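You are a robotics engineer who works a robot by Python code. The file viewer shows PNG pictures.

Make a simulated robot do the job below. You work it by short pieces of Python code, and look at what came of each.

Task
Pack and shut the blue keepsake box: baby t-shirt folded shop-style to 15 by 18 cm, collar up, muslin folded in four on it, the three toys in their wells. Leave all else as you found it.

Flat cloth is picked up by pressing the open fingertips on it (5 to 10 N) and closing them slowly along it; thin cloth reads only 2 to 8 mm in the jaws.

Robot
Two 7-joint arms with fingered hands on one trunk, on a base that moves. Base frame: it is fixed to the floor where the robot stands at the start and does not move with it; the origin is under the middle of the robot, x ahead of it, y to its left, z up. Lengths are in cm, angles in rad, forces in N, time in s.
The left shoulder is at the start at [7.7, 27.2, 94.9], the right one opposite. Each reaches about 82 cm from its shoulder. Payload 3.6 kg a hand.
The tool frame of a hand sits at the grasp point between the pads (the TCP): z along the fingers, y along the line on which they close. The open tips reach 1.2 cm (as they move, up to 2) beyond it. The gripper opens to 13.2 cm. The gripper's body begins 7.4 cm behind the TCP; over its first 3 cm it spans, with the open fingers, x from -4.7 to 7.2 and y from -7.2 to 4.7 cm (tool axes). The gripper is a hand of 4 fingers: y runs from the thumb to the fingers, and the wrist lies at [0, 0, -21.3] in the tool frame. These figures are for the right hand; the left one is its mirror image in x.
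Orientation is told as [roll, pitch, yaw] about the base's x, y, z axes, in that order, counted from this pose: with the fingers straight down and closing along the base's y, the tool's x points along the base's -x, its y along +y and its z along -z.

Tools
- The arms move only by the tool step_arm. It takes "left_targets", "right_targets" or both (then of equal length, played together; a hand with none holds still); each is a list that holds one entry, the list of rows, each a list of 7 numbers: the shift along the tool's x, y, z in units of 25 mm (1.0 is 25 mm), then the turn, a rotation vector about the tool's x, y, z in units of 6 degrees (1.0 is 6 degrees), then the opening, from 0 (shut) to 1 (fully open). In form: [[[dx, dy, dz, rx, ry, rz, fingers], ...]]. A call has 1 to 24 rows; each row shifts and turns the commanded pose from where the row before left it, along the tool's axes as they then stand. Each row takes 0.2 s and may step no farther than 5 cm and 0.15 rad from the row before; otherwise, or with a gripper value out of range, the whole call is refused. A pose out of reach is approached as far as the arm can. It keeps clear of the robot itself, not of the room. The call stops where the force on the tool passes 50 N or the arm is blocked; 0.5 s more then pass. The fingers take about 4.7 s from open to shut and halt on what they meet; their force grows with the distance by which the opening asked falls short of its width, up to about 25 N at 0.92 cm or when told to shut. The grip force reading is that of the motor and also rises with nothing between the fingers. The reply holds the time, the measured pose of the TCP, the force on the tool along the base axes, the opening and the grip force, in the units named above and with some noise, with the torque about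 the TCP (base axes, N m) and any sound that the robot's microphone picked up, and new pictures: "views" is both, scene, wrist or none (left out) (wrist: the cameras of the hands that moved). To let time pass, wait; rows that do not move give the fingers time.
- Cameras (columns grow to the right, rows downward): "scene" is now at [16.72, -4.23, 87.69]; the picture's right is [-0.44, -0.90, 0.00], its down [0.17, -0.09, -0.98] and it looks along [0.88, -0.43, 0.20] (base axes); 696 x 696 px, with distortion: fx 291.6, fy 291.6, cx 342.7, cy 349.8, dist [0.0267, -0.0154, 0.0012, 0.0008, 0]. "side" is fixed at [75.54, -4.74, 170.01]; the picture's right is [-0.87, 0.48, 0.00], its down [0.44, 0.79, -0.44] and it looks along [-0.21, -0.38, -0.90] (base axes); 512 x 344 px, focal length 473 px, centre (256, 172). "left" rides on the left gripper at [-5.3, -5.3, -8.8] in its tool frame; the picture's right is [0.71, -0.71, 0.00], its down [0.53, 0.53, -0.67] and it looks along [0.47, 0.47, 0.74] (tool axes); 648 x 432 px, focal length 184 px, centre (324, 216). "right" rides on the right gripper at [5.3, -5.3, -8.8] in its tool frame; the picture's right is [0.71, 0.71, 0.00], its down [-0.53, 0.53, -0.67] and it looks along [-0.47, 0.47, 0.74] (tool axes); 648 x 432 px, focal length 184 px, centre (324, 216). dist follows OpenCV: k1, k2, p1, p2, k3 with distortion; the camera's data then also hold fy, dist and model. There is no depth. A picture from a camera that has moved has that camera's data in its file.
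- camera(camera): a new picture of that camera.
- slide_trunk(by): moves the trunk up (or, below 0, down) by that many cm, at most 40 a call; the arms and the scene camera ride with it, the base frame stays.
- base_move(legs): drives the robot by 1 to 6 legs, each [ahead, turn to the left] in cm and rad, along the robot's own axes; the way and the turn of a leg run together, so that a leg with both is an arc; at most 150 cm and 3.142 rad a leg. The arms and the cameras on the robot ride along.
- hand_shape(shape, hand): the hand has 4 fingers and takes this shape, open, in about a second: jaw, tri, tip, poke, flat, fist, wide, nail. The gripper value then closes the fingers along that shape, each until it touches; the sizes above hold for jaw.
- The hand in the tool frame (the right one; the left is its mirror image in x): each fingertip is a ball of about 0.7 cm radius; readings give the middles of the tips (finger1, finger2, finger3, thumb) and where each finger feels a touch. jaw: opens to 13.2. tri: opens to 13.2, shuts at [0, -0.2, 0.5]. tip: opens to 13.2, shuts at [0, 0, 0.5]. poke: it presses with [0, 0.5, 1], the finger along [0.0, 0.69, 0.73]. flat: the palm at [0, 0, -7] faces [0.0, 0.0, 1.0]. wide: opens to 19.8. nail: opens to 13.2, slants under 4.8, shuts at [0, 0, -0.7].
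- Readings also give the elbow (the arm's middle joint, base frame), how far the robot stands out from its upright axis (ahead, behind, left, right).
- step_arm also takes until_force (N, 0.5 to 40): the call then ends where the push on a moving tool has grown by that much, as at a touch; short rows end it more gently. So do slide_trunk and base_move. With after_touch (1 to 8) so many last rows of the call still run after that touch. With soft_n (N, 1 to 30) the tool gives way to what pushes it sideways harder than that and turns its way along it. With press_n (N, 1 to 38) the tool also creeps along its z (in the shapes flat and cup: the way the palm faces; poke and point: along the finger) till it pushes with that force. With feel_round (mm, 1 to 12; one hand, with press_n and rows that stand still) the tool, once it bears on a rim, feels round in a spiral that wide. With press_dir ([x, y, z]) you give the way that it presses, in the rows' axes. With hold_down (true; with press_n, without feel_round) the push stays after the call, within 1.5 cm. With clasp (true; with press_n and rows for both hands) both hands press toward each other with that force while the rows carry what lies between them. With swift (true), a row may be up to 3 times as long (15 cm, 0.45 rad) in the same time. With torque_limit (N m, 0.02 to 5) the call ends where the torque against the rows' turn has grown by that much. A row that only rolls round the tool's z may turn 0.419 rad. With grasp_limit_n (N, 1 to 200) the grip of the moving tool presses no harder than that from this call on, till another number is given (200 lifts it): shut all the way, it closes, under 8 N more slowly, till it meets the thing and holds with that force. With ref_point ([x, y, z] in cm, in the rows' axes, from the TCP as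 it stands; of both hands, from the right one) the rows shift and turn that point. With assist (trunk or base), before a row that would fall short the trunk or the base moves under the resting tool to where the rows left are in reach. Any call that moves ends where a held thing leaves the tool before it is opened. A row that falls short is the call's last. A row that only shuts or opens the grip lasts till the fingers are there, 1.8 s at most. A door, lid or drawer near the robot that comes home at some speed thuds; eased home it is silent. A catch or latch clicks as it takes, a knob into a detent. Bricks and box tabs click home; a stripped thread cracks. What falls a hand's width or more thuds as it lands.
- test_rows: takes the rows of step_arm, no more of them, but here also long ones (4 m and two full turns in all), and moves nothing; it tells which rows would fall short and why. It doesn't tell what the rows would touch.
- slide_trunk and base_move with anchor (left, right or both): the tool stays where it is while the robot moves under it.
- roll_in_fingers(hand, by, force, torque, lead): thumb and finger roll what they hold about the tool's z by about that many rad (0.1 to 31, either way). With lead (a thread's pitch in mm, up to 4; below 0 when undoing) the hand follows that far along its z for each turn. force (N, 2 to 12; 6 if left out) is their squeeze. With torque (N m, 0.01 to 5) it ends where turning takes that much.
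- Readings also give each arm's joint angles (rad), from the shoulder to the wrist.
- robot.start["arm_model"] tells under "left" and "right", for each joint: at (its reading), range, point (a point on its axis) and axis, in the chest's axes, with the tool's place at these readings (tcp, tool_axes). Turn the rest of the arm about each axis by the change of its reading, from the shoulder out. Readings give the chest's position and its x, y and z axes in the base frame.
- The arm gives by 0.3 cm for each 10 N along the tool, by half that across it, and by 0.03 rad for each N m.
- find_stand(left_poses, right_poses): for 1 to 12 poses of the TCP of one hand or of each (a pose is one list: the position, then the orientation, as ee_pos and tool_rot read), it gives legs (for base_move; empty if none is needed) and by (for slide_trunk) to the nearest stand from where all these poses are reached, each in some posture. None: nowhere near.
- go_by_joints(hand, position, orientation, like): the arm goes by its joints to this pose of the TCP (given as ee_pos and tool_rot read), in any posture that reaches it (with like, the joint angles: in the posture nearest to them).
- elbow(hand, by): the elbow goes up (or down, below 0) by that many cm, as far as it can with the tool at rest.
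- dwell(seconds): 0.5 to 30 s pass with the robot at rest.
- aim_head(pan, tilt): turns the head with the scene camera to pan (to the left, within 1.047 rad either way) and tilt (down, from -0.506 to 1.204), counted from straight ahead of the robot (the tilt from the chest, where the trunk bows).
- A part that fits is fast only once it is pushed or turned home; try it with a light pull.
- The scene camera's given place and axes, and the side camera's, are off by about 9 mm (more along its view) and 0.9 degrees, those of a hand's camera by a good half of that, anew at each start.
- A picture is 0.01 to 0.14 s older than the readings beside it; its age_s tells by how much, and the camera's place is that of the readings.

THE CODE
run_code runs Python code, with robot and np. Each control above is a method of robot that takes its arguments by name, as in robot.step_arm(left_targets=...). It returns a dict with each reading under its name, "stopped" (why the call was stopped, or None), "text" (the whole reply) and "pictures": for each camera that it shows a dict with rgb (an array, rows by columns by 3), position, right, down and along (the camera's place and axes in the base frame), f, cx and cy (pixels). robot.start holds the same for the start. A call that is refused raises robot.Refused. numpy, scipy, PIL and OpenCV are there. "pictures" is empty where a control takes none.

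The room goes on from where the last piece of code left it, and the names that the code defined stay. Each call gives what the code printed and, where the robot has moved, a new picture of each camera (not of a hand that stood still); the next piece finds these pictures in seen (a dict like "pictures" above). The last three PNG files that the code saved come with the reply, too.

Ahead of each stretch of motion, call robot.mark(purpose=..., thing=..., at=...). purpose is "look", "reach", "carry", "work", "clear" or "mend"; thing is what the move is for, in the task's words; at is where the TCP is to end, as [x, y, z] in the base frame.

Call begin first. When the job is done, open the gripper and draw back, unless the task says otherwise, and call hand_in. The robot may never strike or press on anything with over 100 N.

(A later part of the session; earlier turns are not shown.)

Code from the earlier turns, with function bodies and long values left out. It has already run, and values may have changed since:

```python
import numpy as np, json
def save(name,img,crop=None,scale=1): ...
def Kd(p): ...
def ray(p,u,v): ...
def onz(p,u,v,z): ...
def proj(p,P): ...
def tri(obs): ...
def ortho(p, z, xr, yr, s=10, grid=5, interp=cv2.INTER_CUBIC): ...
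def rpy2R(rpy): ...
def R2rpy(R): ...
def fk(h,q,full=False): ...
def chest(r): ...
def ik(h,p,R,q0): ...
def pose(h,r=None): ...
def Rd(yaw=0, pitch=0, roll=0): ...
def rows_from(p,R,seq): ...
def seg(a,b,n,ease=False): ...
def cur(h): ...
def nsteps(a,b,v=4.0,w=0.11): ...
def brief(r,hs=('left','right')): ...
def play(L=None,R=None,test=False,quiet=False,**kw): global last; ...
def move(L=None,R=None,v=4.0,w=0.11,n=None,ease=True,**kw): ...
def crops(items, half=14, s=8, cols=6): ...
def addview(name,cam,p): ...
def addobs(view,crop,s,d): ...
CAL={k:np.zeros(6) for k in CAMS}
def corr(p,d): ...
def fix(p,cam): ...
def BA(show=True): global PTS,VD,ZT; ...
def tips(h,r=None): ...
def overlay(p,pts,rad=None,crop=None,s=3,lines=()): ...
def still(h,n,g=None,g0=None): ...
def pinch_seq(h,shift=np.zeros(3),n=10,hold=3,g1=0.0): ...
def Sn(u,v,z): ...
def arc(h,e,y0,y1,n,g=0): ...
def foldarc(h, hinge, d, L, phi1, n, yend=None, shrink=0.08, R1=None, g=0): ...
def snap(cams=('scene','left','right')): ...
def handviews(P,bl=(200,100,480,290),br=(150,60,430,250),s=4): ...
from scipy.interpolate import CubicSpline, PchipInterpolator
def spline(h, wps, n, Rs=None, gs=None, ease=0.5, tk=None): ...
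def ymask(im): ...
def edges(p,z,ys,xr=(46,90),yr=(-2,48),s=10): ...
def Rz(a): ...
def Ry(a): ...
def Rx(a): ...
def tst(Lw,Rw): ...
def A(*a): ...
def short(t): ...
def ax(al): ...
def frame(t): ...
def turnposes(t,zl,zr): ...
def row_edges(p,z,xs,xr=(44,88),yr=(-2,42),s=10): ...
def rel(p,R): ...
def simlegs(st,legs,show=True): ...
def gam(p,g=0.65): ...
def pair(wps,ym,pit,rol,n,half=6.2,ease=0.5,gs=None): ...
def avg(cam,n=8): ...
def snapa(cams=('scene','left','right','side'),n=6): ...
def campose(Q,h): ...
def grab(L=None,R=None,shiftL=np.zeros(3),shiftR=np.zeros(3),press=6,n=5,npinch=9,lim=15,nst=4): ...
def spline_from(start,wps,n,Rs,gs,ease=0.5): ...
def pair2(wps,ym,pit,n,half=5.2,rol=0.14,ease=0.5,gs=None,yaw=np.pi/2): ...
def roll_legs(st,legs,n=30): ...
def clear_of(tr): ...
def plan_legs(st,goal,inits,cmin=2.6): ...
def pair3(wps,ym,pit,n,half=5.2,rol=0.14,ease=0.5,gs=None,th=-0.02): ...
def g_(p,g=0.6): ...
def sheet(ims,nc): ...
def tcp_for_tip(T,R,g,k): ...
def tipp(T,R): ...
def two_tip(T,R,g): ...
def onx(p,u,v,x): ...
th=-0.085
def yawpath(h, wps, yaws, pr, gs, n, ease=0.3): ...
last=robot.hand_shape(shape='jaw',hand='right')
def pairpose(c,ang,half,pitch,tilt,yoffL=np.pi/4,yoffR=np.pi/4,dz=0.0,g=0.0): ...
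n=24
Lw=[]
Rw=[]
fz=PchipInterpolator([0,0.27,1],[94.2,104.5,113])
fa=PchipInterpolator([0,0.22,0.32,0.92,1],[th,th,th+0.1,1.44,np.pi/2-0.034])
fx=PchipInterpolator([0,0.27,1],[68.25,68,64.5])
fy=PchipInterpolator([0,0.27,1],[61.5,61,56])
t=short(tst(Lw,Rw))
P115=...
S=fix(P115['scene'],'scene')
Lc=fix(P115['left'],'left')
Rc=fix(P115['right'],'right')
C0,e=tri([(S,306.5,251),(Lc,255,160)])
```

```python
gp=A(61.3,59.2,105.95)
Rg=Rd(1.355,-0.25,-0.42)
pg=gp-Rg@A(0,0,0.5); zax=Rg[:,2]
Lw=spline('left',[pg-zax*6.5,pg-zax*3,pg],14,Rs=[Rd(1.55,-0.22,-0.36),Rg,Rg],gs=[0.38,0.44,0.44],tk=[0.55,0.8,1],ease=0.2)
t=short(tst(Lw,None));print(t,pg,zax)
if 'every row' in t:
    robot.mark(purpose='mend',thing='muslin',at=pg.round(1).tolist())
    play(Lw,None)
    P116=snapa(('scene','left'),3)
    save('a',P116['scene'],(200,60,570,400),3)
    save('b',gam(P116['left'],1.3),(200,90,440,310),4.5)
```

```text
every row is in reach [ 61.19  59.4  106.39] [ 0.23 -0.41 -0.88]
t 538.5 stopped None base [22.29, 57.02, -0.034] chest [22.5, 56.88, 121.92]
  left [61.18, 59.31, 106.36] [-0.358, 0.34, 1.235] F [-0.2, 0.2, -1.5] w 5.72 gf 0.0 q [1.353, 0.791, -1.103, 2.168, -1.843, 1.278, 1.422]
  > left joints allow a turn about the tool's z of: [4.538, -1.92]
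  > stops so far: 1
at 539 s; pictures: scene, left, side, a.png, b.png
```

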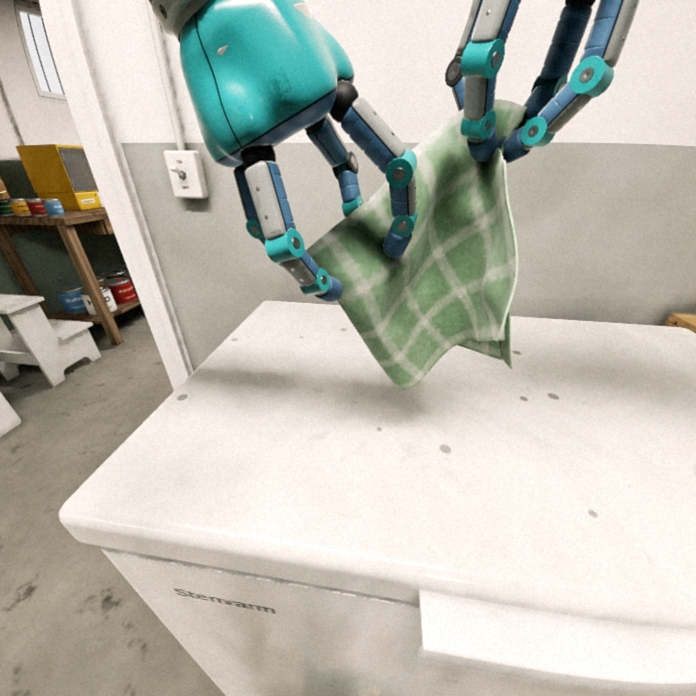

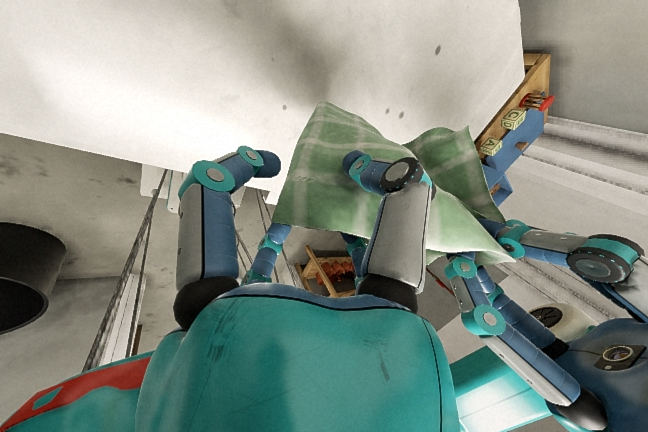

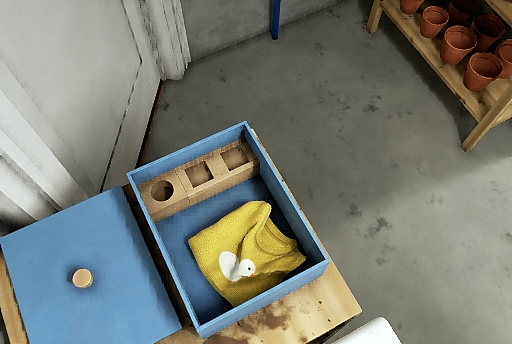

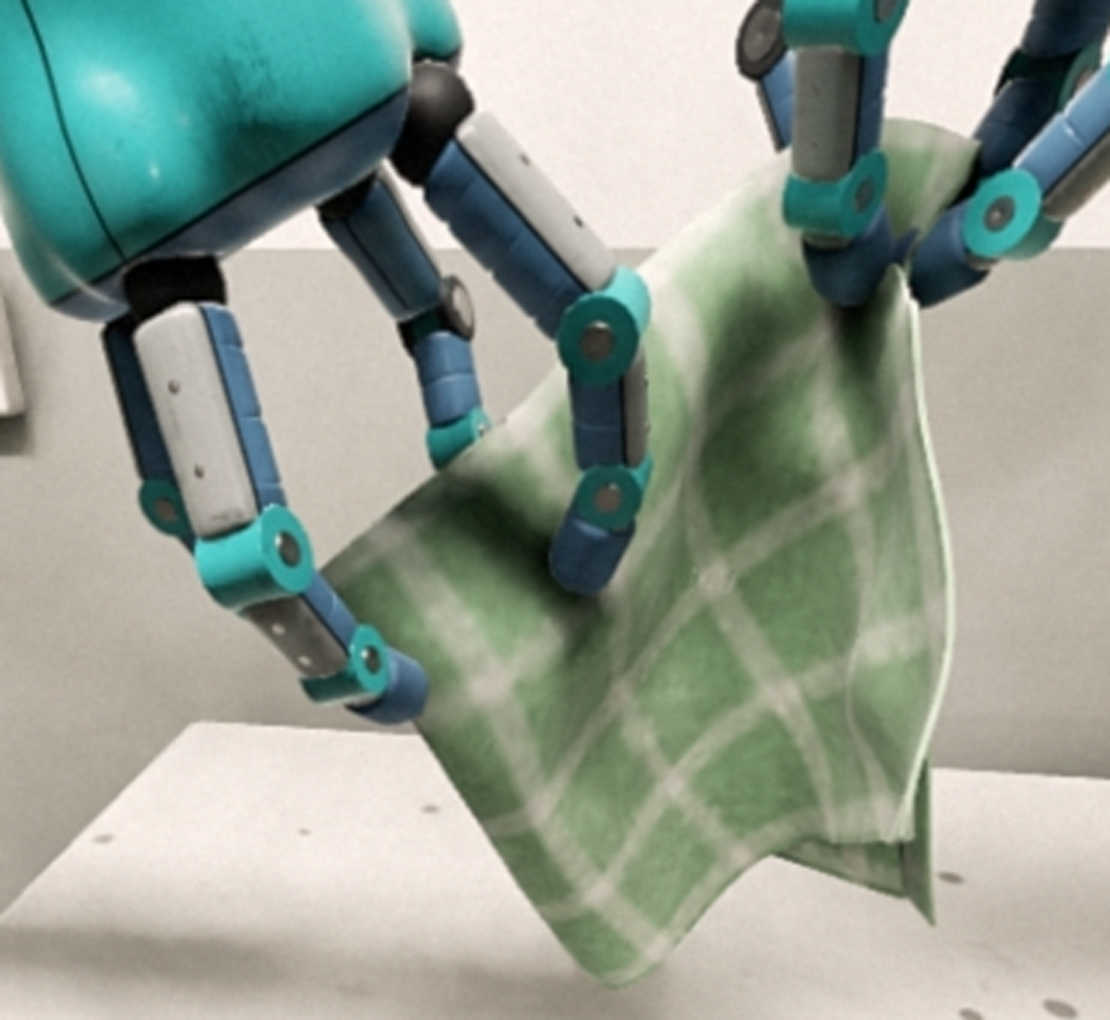

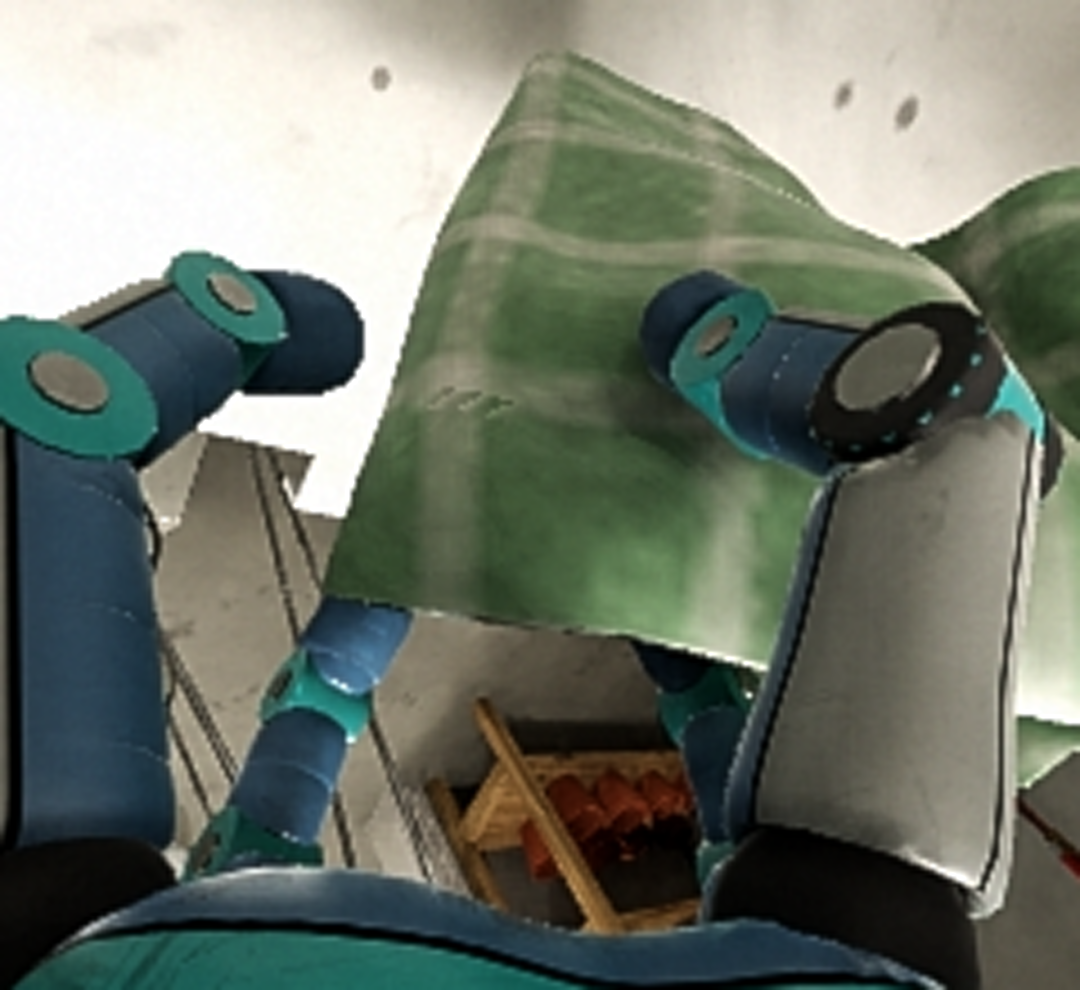

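```python
p,R,g=cur('left')
play([(p,R,g_1) for g_1 in (0.3,0.15,0,0,0)],None,grasp_limit_n=18)
print(last['left_fingertips'])
pr,Rr,_=cur('right')
Lw=spline('left',[A(62.8,60.6,109.5),A(64.6,61.3,113.2)],8,Rs=[Rd(1.07,-0.18,-0.28),Rd(np.pi/4-0.034,-0.1,-0.14)],gs=[0,0])
play(Lw,None)
print(last['left_fingertips'])
P117=snapa(('scene','left','right'),3)
save('a',P117['scene'],(230,60,600,400),3)
save('b',handviews(P117,(170,30,480,280),(170,30,480,280),3))
```

```text
t 540.6 stopped None base [22.29, 57.02, -0.034] chest [22.5, 56.88, 121.92]
  left [61.17, 59.32, 106.35] [-0.358, 0.34, 1.235] F [-0.3, 0.0, -1.7] w 2.4 gf 18.4 q [1.353, 0.791, -1.103, 2.169, -1.845, 1.279, 1.424]
  > left_mean force: [-0.3, -0.02, -1.6]
  > right_mean force: [0.07, 0.27, -1.41]
  > left joints allow a turn about the tool's z of: [4.538, -1.92]
  > stops so far: 1
[[-0.94, -0.06, 0.07], [0.0, 0.91, 0.1], [0.93, 0.02, 0.05], [0.01, -1.18, 0.17]]
t 542.9 stopped None base [22.29, 57.02, -0.034] chest [22.5, 56.88, 121.92]
  left [64.59, 61.34, 113.24] [-0.168, 0.026, 0.752] F [-0.1, -0.2, -1.0] w 1.94 gf 18.1 q [1.609, 0.712, -1.096, 1.81, -1.466, 1.59, 0.665]
  > left joints allow a turn about the tool's z of: [3.665, -2.269]
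  > stops so far: 1
[[-1.07, -0.02, 0.21], [-0.01, 0.88, 0.17], [0.93, -0.03, 0.06], [0.0, -1.12, 0.25]]
at 543 s; pictures: scene, left, side, a.png, b.png
```

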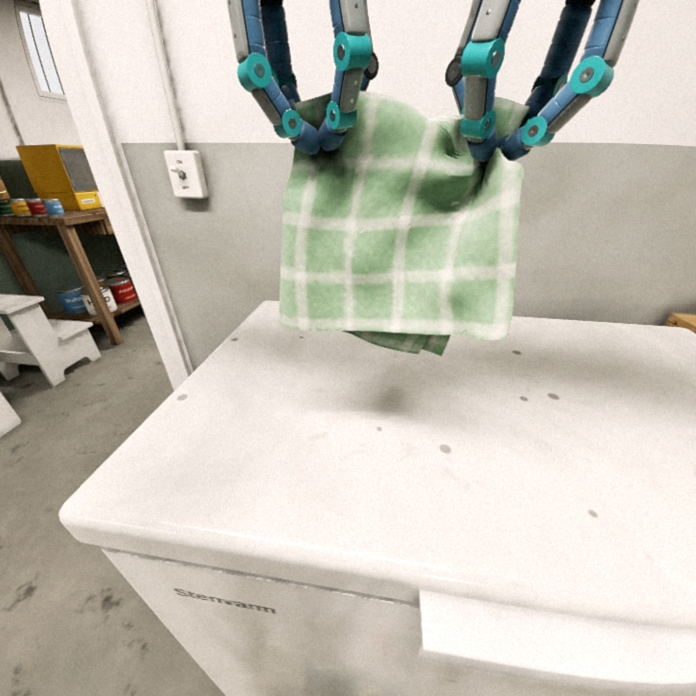

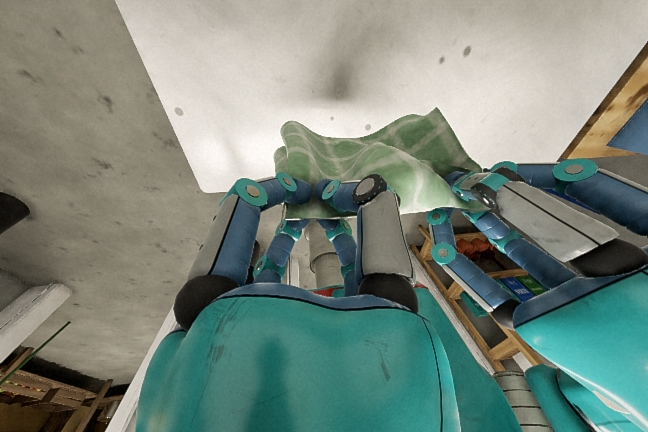

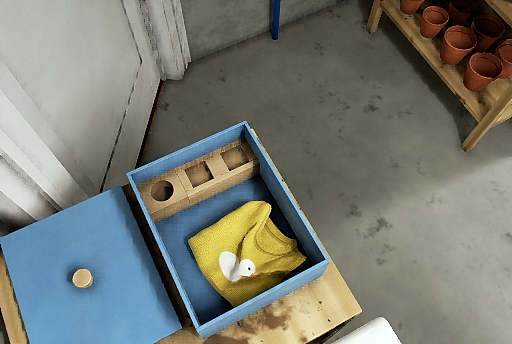

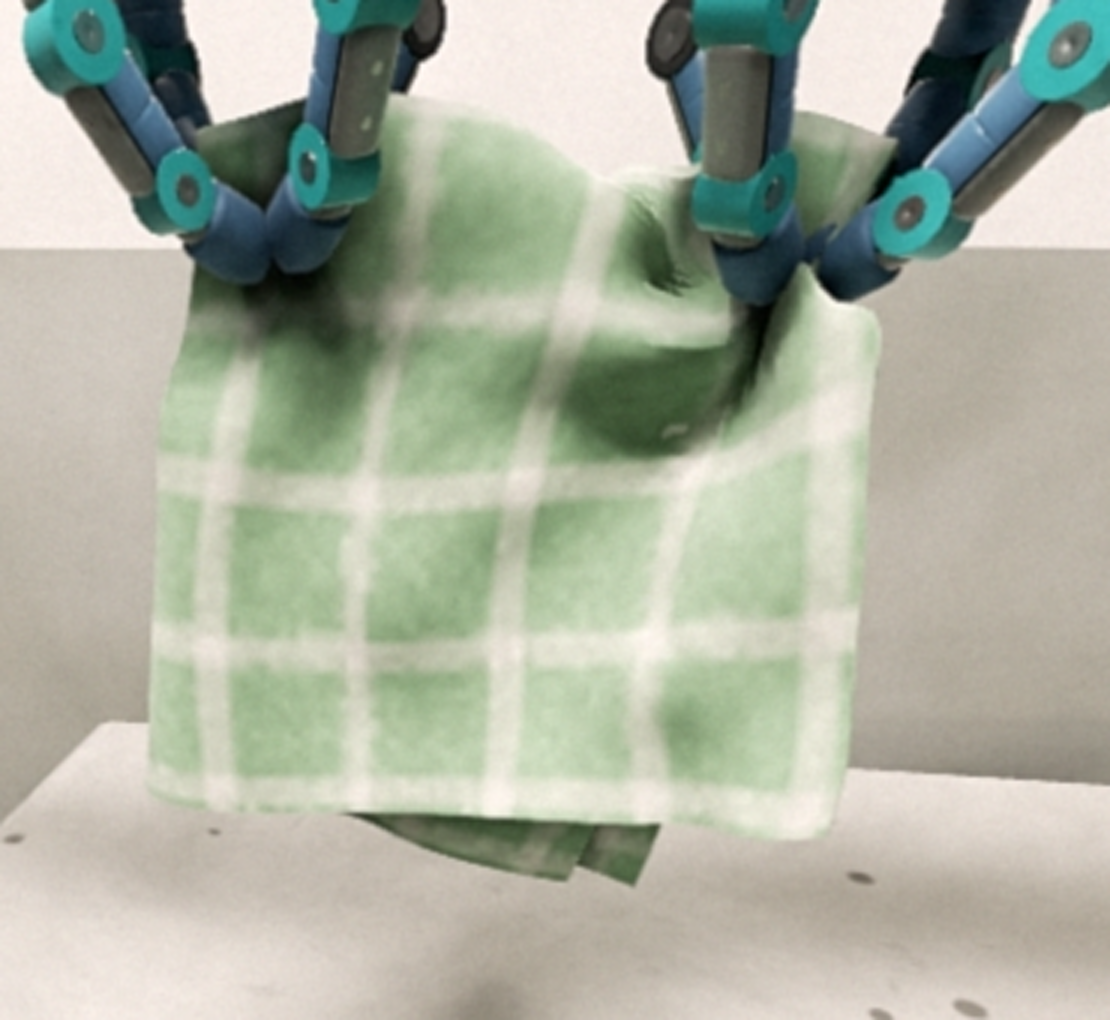

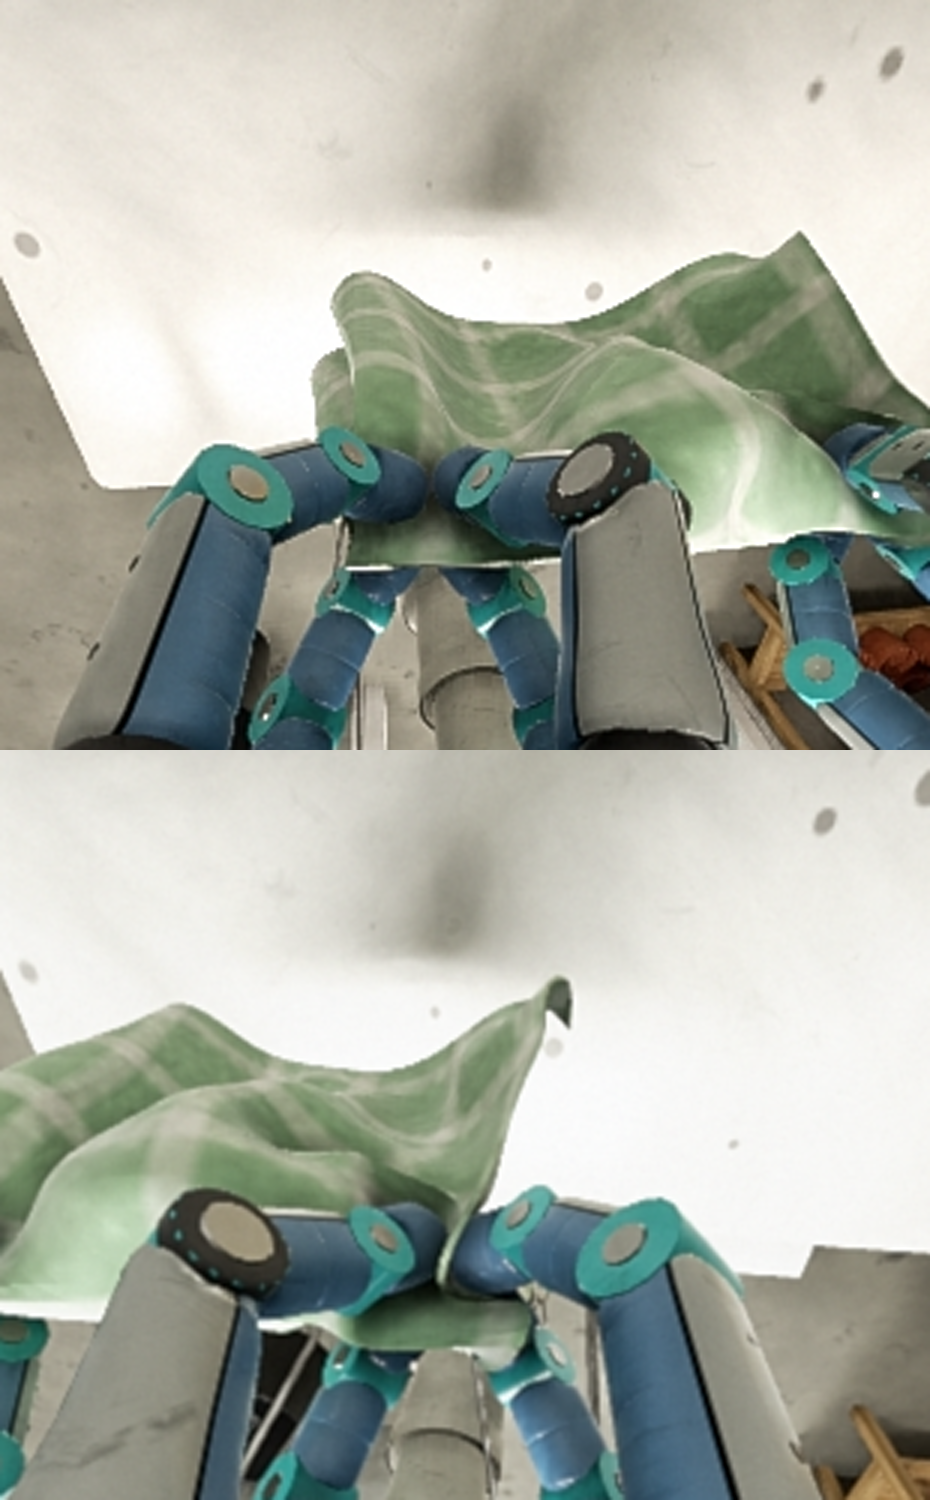

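```python
S=fix(P117['scene'],'scene');Lc=fix(P117['left'],'left');Rc=fix(P117['right'],'right')
print('near outer stripes width',[onx(S,u_,v_,62).round(1).tolist() for u_,v_ in [(280,325),(505,339)]],'inner',[onx(S,u_,v_,65).round(1).tolist() for u_,v_ in [(446,355),(420,352)]])
pr,Rr,_=cur('right');pl,Rl,_=cur('left')
robot.mark(purpose='mend',thing='muslin',at=[63,40,110])
play(None,[(pr,Rr,g_1) for g_1 in (0.15,0.3)],quiet=True)
Rw=spline('right',[pr+A(0,-3.5,1.5),A(63.5,40,111)],8,Rs=[Rd(2.33,-0.08,0.25),Rd(2.33,-0.05,0.55)],gs=[0.36,0.42])
Lw=spline('left',[A(64.6,62.5,116)],8,Rs=[Rl],gs=[0])
print(short(tst(Lw,Rw)))
play(Lw,Rw)
P118=snapa(('scene','left','right'),3)
save('a',P118['scene'],(200,40,570,400),3)
save('b',gam(P118['right'],1.3),None,1.8)
```

```text
near outer stripes width [[62.0, 64.9, 99.6], [62.0, 46.2, 99.5]] inner [[65.0, 49.6, 95.8], [65.0, 52.1, 96.0]]
every row is in reach
t 546.1 stopped None base [22.29, 57.02, -0.034] chest [22.5, 56.9, 121.92]
  left [64.57, 62.44, 115.98] [-0.168, 0.026, 0.754] F [-0.3, -0.2, -1.0] w 1.94 gf 17.9 q [1.642, 0.747, -1.059, 1.799, -1.412, 1.632, 0.646]
  right [63.46, 39.97, 111.05] [-0.433, -0.346, 2.428] F [-0.5, 0.4, -1.0] w 5.44 gf 0.1 q [1.077, 1.035, -0.684, 1.984, -1.363, 1.417, 0.314]
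  > left joints allow a turn about the tool's z of: [3.665, -2.443]
  > right joints allow a turn about the tool's z of: [2.793, -3.316]
  > stops so far: 1
at 546 s; pictures: scene, right, left, side, a.png, b.png
```

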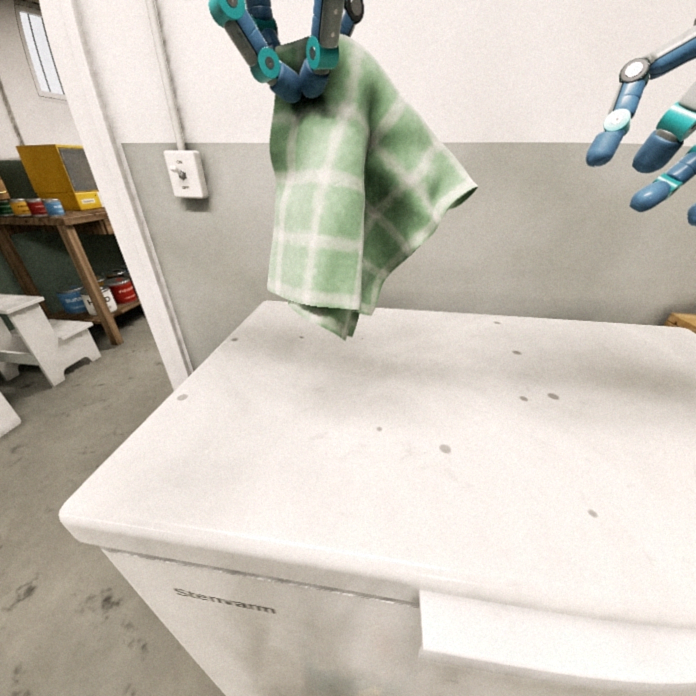

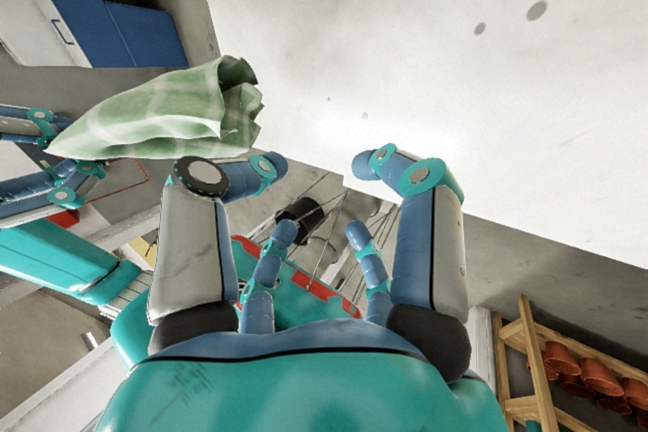

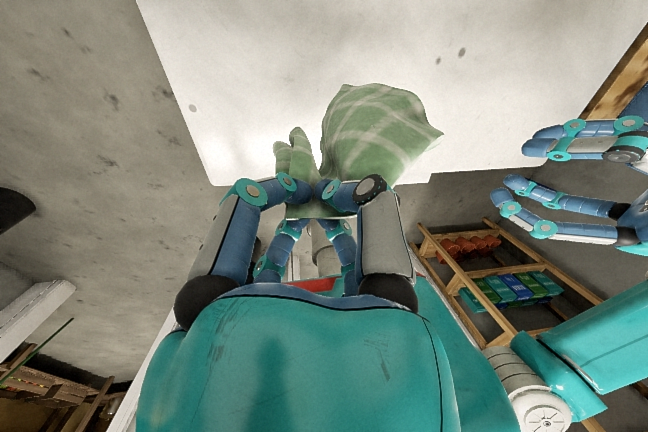

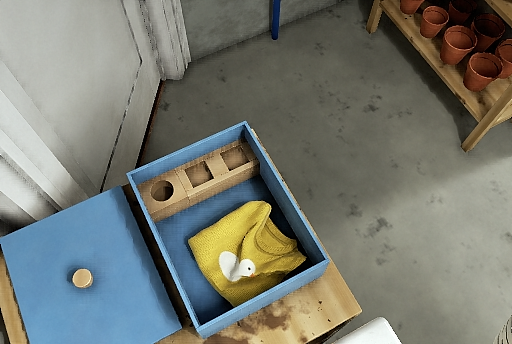

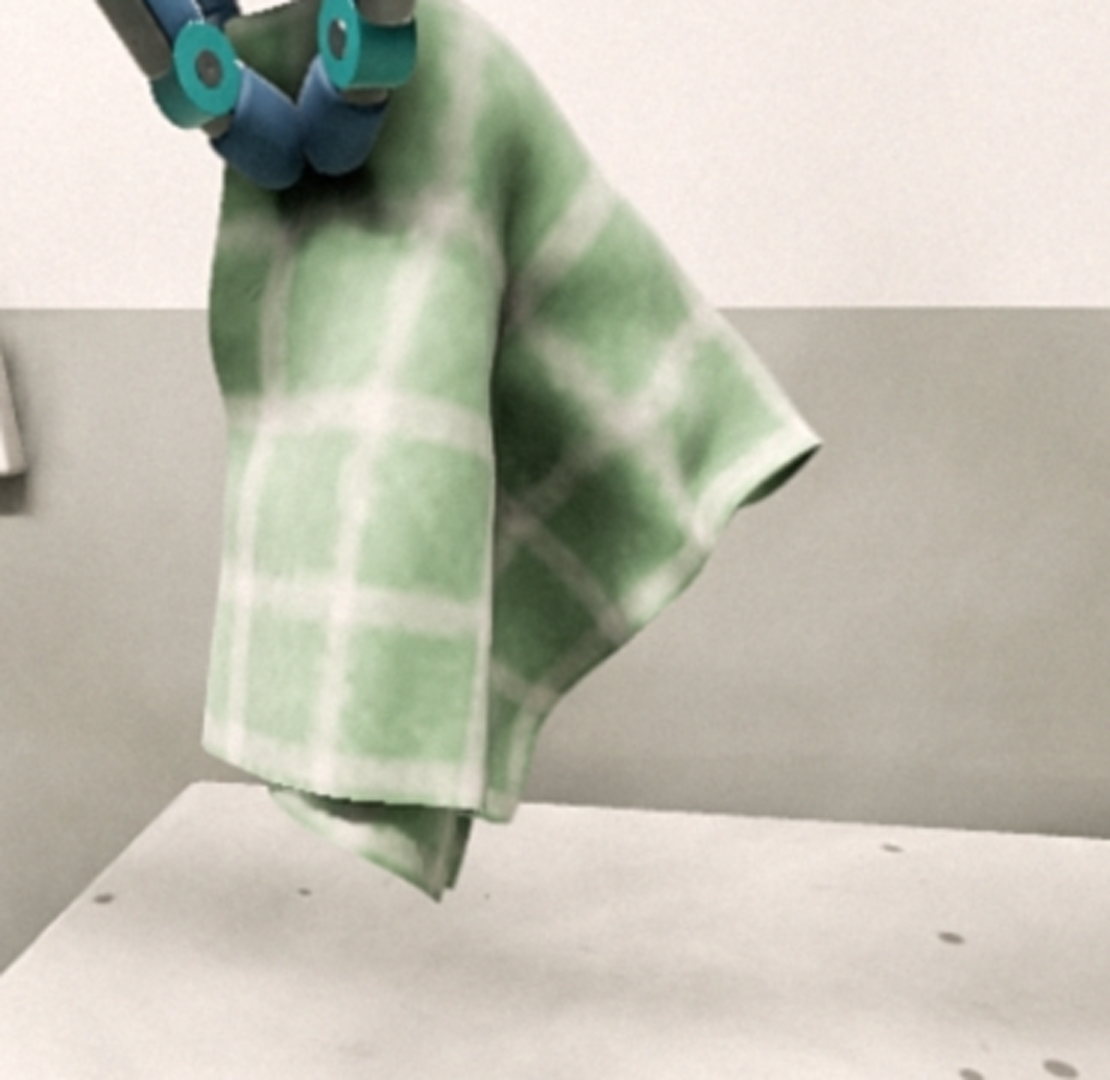

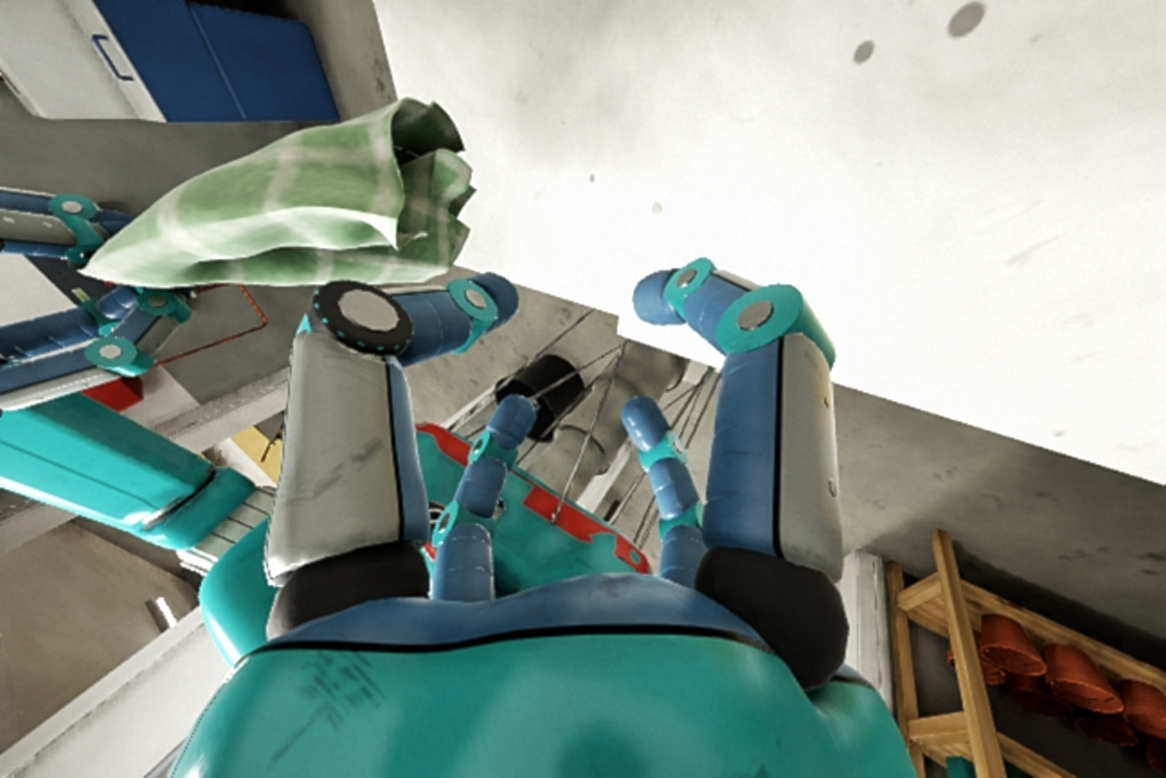

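```python
P118=snapa(('scene','left','right'),8)
S=fix(P118['scene'],'scene');Lc=fix(P118['left'],'left');Rc=fix(P118['right'],'right')
E,e=tri([(S,477.5,187),(Lc,443.5,134),(Rc,221,138)]);print(E,e)
save('a',gam(P118['right'],1.3),(110,45,280,175),6)
save('b',gam(P118['left'],1.3),(310,70,460,220),6.5)
save('c',gam(P118['scene'],1.3),(380,110,490,270),6.5)
```

```text
[ 66.27  49.63 110.1 ] [0.15, 0.65, 0.71]
at 547 s; pictures: a.png, b.png, c.png
```

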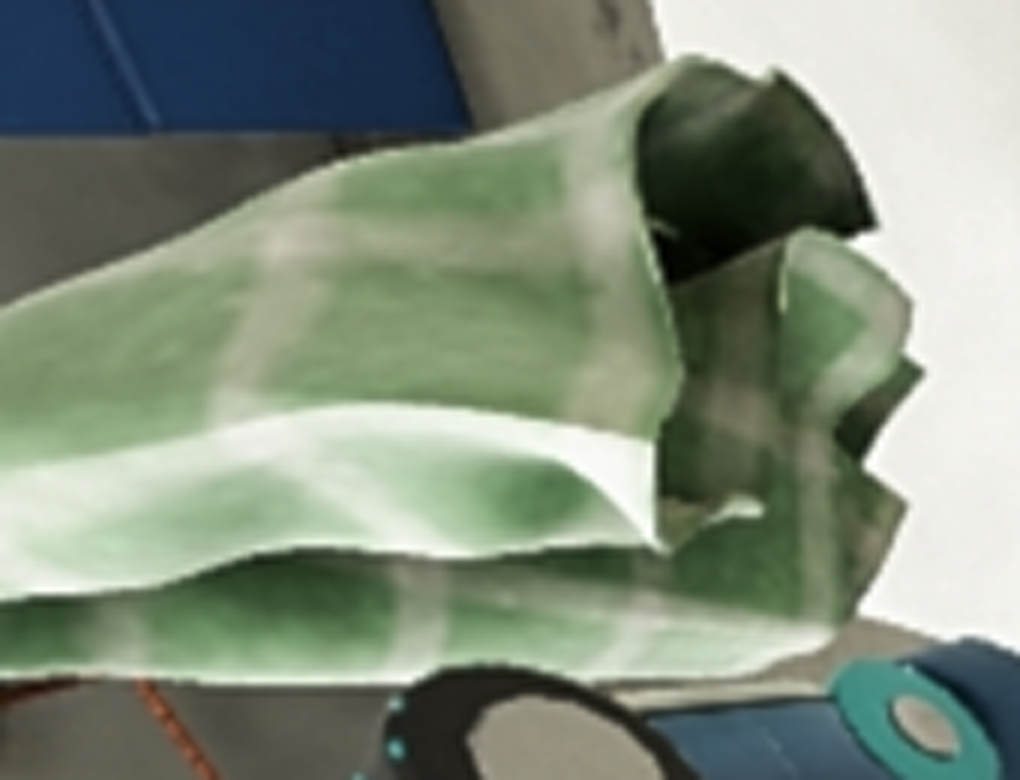

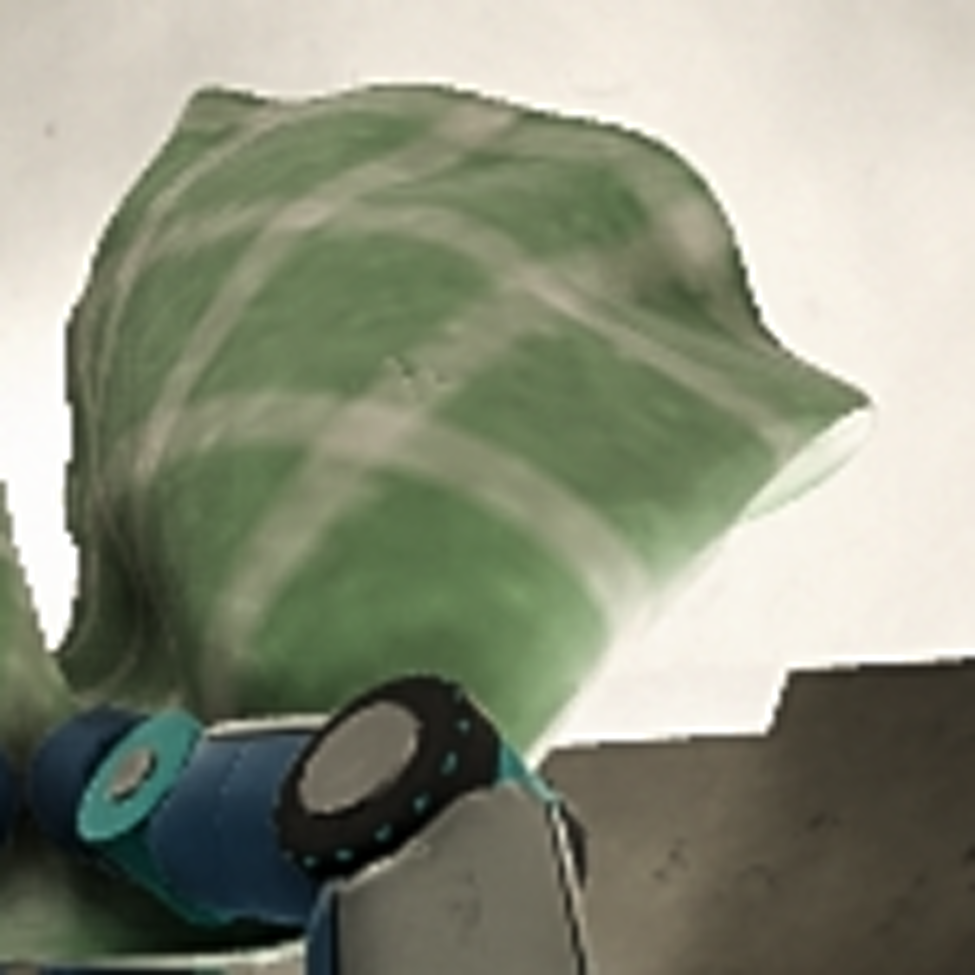

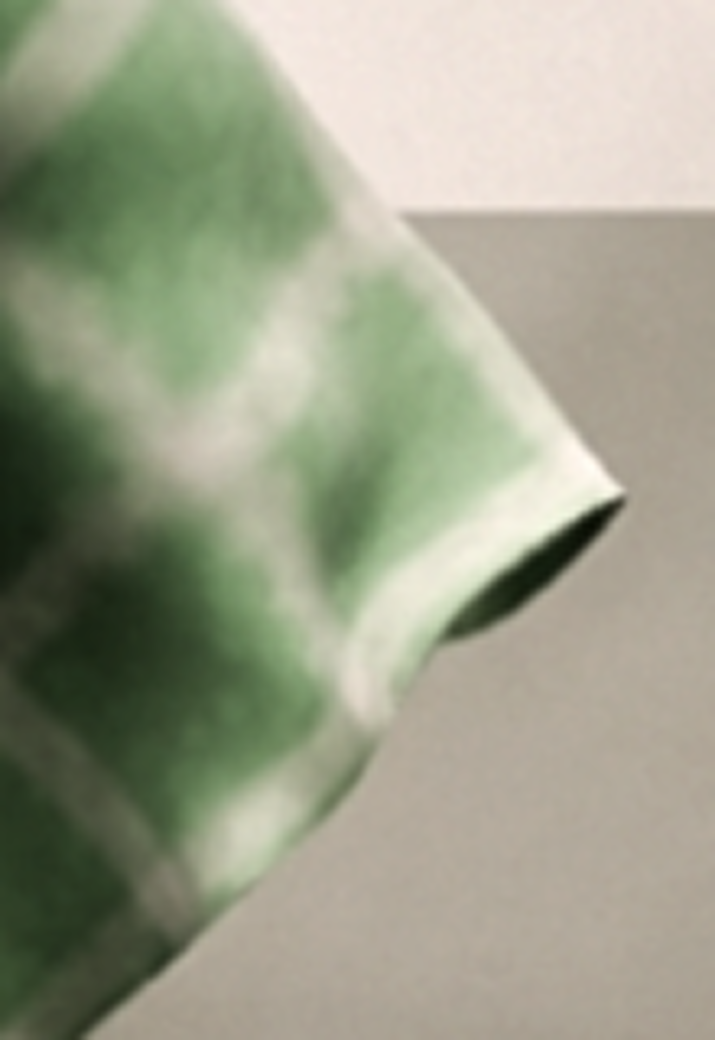

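```python
import inspect, time
P119=snapa()
brief(last)
save('a',fix(P119['scene'],'scene'),scale=1.5)
save('b',P119['right'],scale=2)
save('c',P119['left'],scale=2)
print(CAL)
```

```text
t 546.1 stopped None base [22.29, 57.02, -0.034] chest [22.5, 56.9, 121.92]
  left [64.57, 62.44, 115.98] [-0.168, 0.026, 0.754] F [-0.3, -0.2, -1.0] w 1.94 gf 17.9 q [1.642, 0.747, -1.059, 1.799, -1.412, 1.632, 0.646]
  right [63.46, 39.97, 111.05] [-0.433, -0.346, 2.428] F [-0.5, 0.4, -1.0] w 5.44 gf 0.1 q [1.077, 1.035, -0.684, 1.984, -1.363, 1.417, 0.314]
  > left joints allow a turn about the tool's z of: [3.665, -2.443]
  > right joints allow a turn about the tool's z of: [2.793, -3.316]
  > stops so far: 1
{'scene': array([ 0.82, -0.06,  0.1 , -0.  ,  0.01, -0.01]), 'left': array([ 0.66,  0.44, -0.91, -0.01,  0.01, -0.  ]), 'right': array([ 0.35,  0.39,  0.01, -0.  , -0.  , -0.  ]), 'side': array([-0.03,  0.06,  0.03, -0.01,  0.01, -0.01])}
at 547 s; pictures: a.png, b.png, c.png
```

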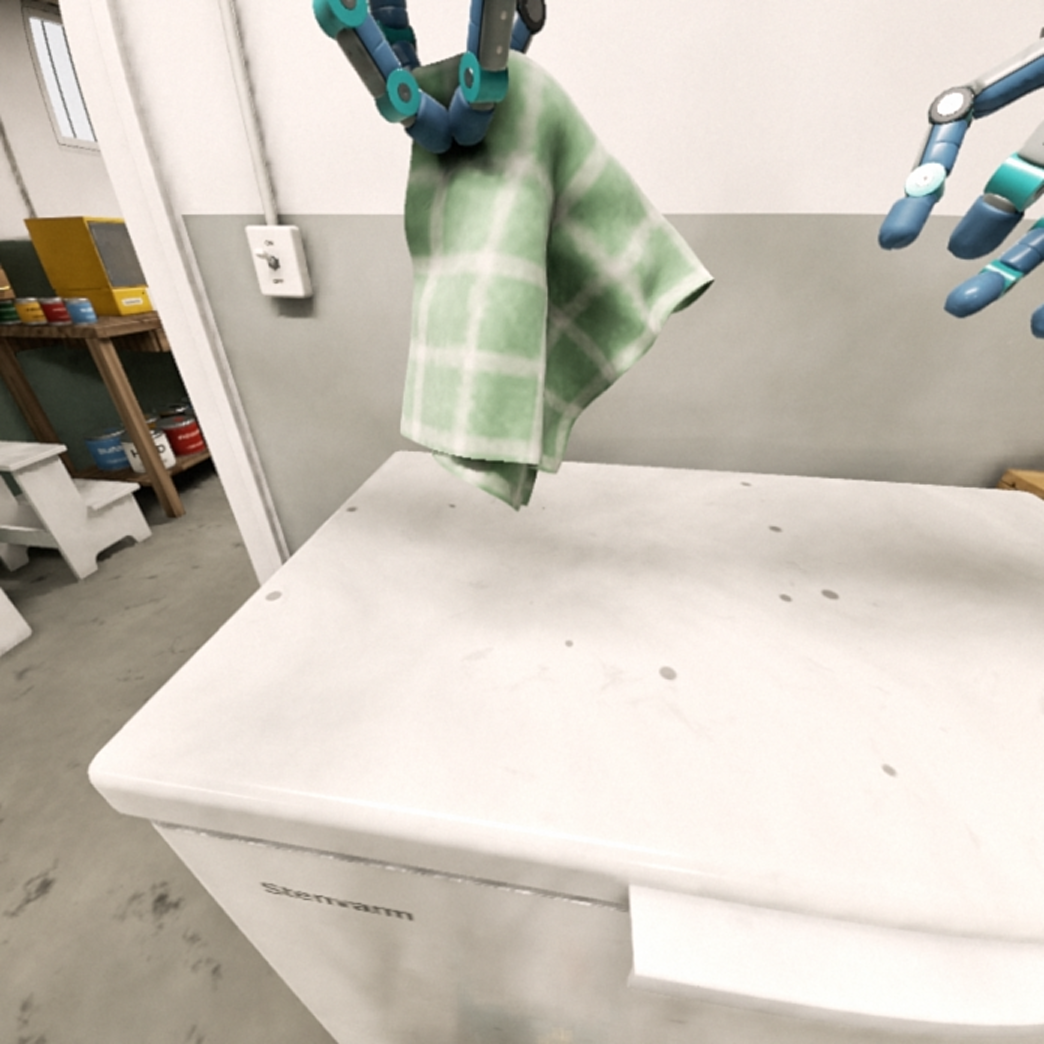

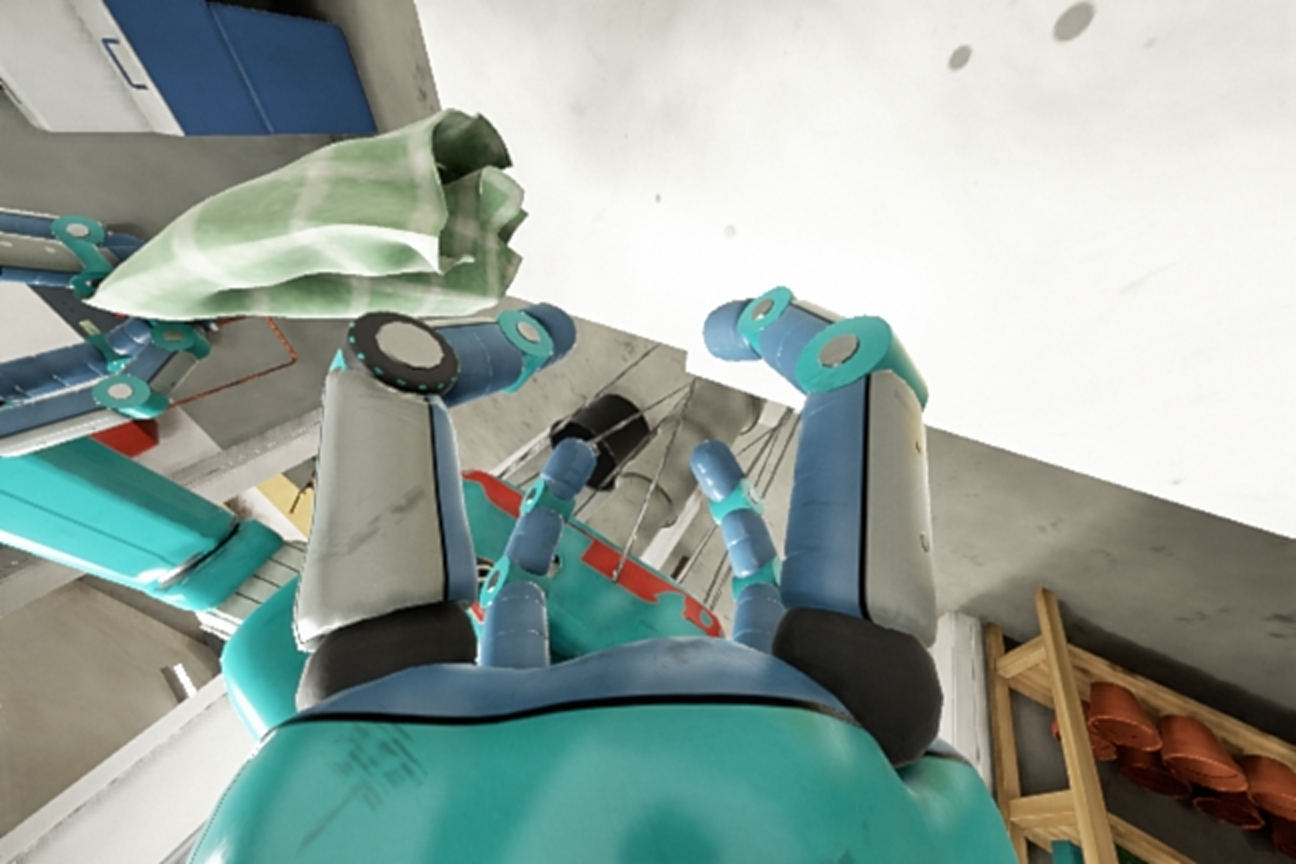

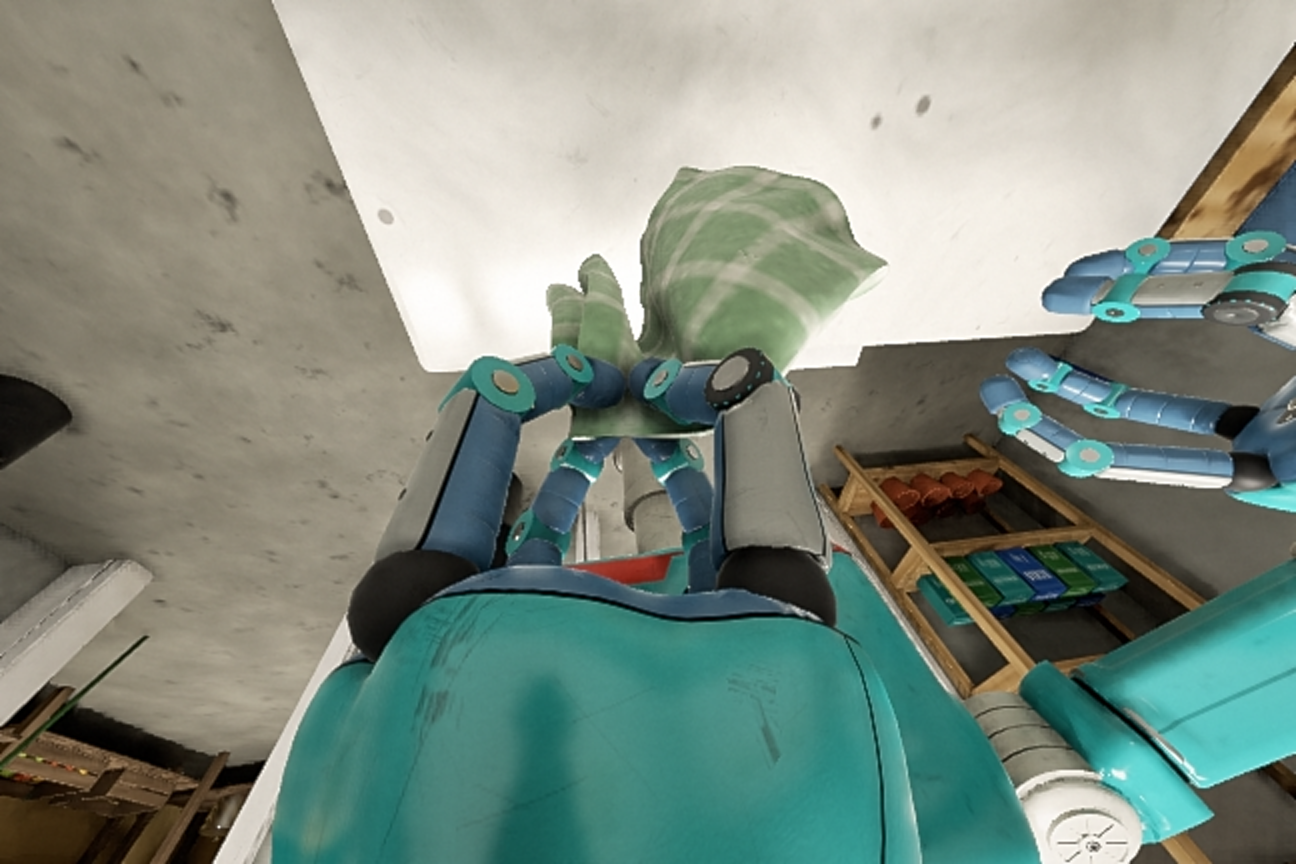

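```python
S=fix(P119['scene'],'scene'); Lc=fix(P119['left'],'left'); Rc=fix(P119['right'],'right')
X,e=tri([(S,475.3,186.7),(Lc,444,131.5)]); print(X,e, proj(Rc,X))
X2,e=tri([(S,475.3,186.7),(Lc,444,131.5),(Rc,220,118.5)]); print(X2,e)
save('a',S,crop=(250,10,520,360),scale=3.5)
save('b',Rc,crop=(30,40,300,200),scale=4.5)
save('c',Lc,crop=(250,70,480,240),scale=4.5)
for h in ('left','right'):
    T=tips(h); print(h,T.round(2)); print(proj(S,T).round(1))
```

```text
[ 67.15  49.68 110.01] [0.01, 0.01] [[216.15 114.93]]
[ 67.03  49.63 109.94] [0.12, 0.1, 0.15]
left [[ 65.38  63.13 115.75]
 [ 64.    63.05 115.67]
 [ 63.92  61.77 115.95]
 [ 65.35  61.6  115.92]]
[[295.   86.2]
 [290.8  82.6]
 [310.4  75.8]
 [317.4  82.2]]
right [[ 65.85  38.21 109.38]
 [ 61.08  38.09 109.29]
 [ 61.07  42.42 111.69]
 [ 65.88  42.24 111.94]]
[[644.2 200.5]
 [704.3 211.1]
 [648.4 160.5]
 [600.3 157.2]]
at 547 s; pictures: a.png, b.png, c.png
```

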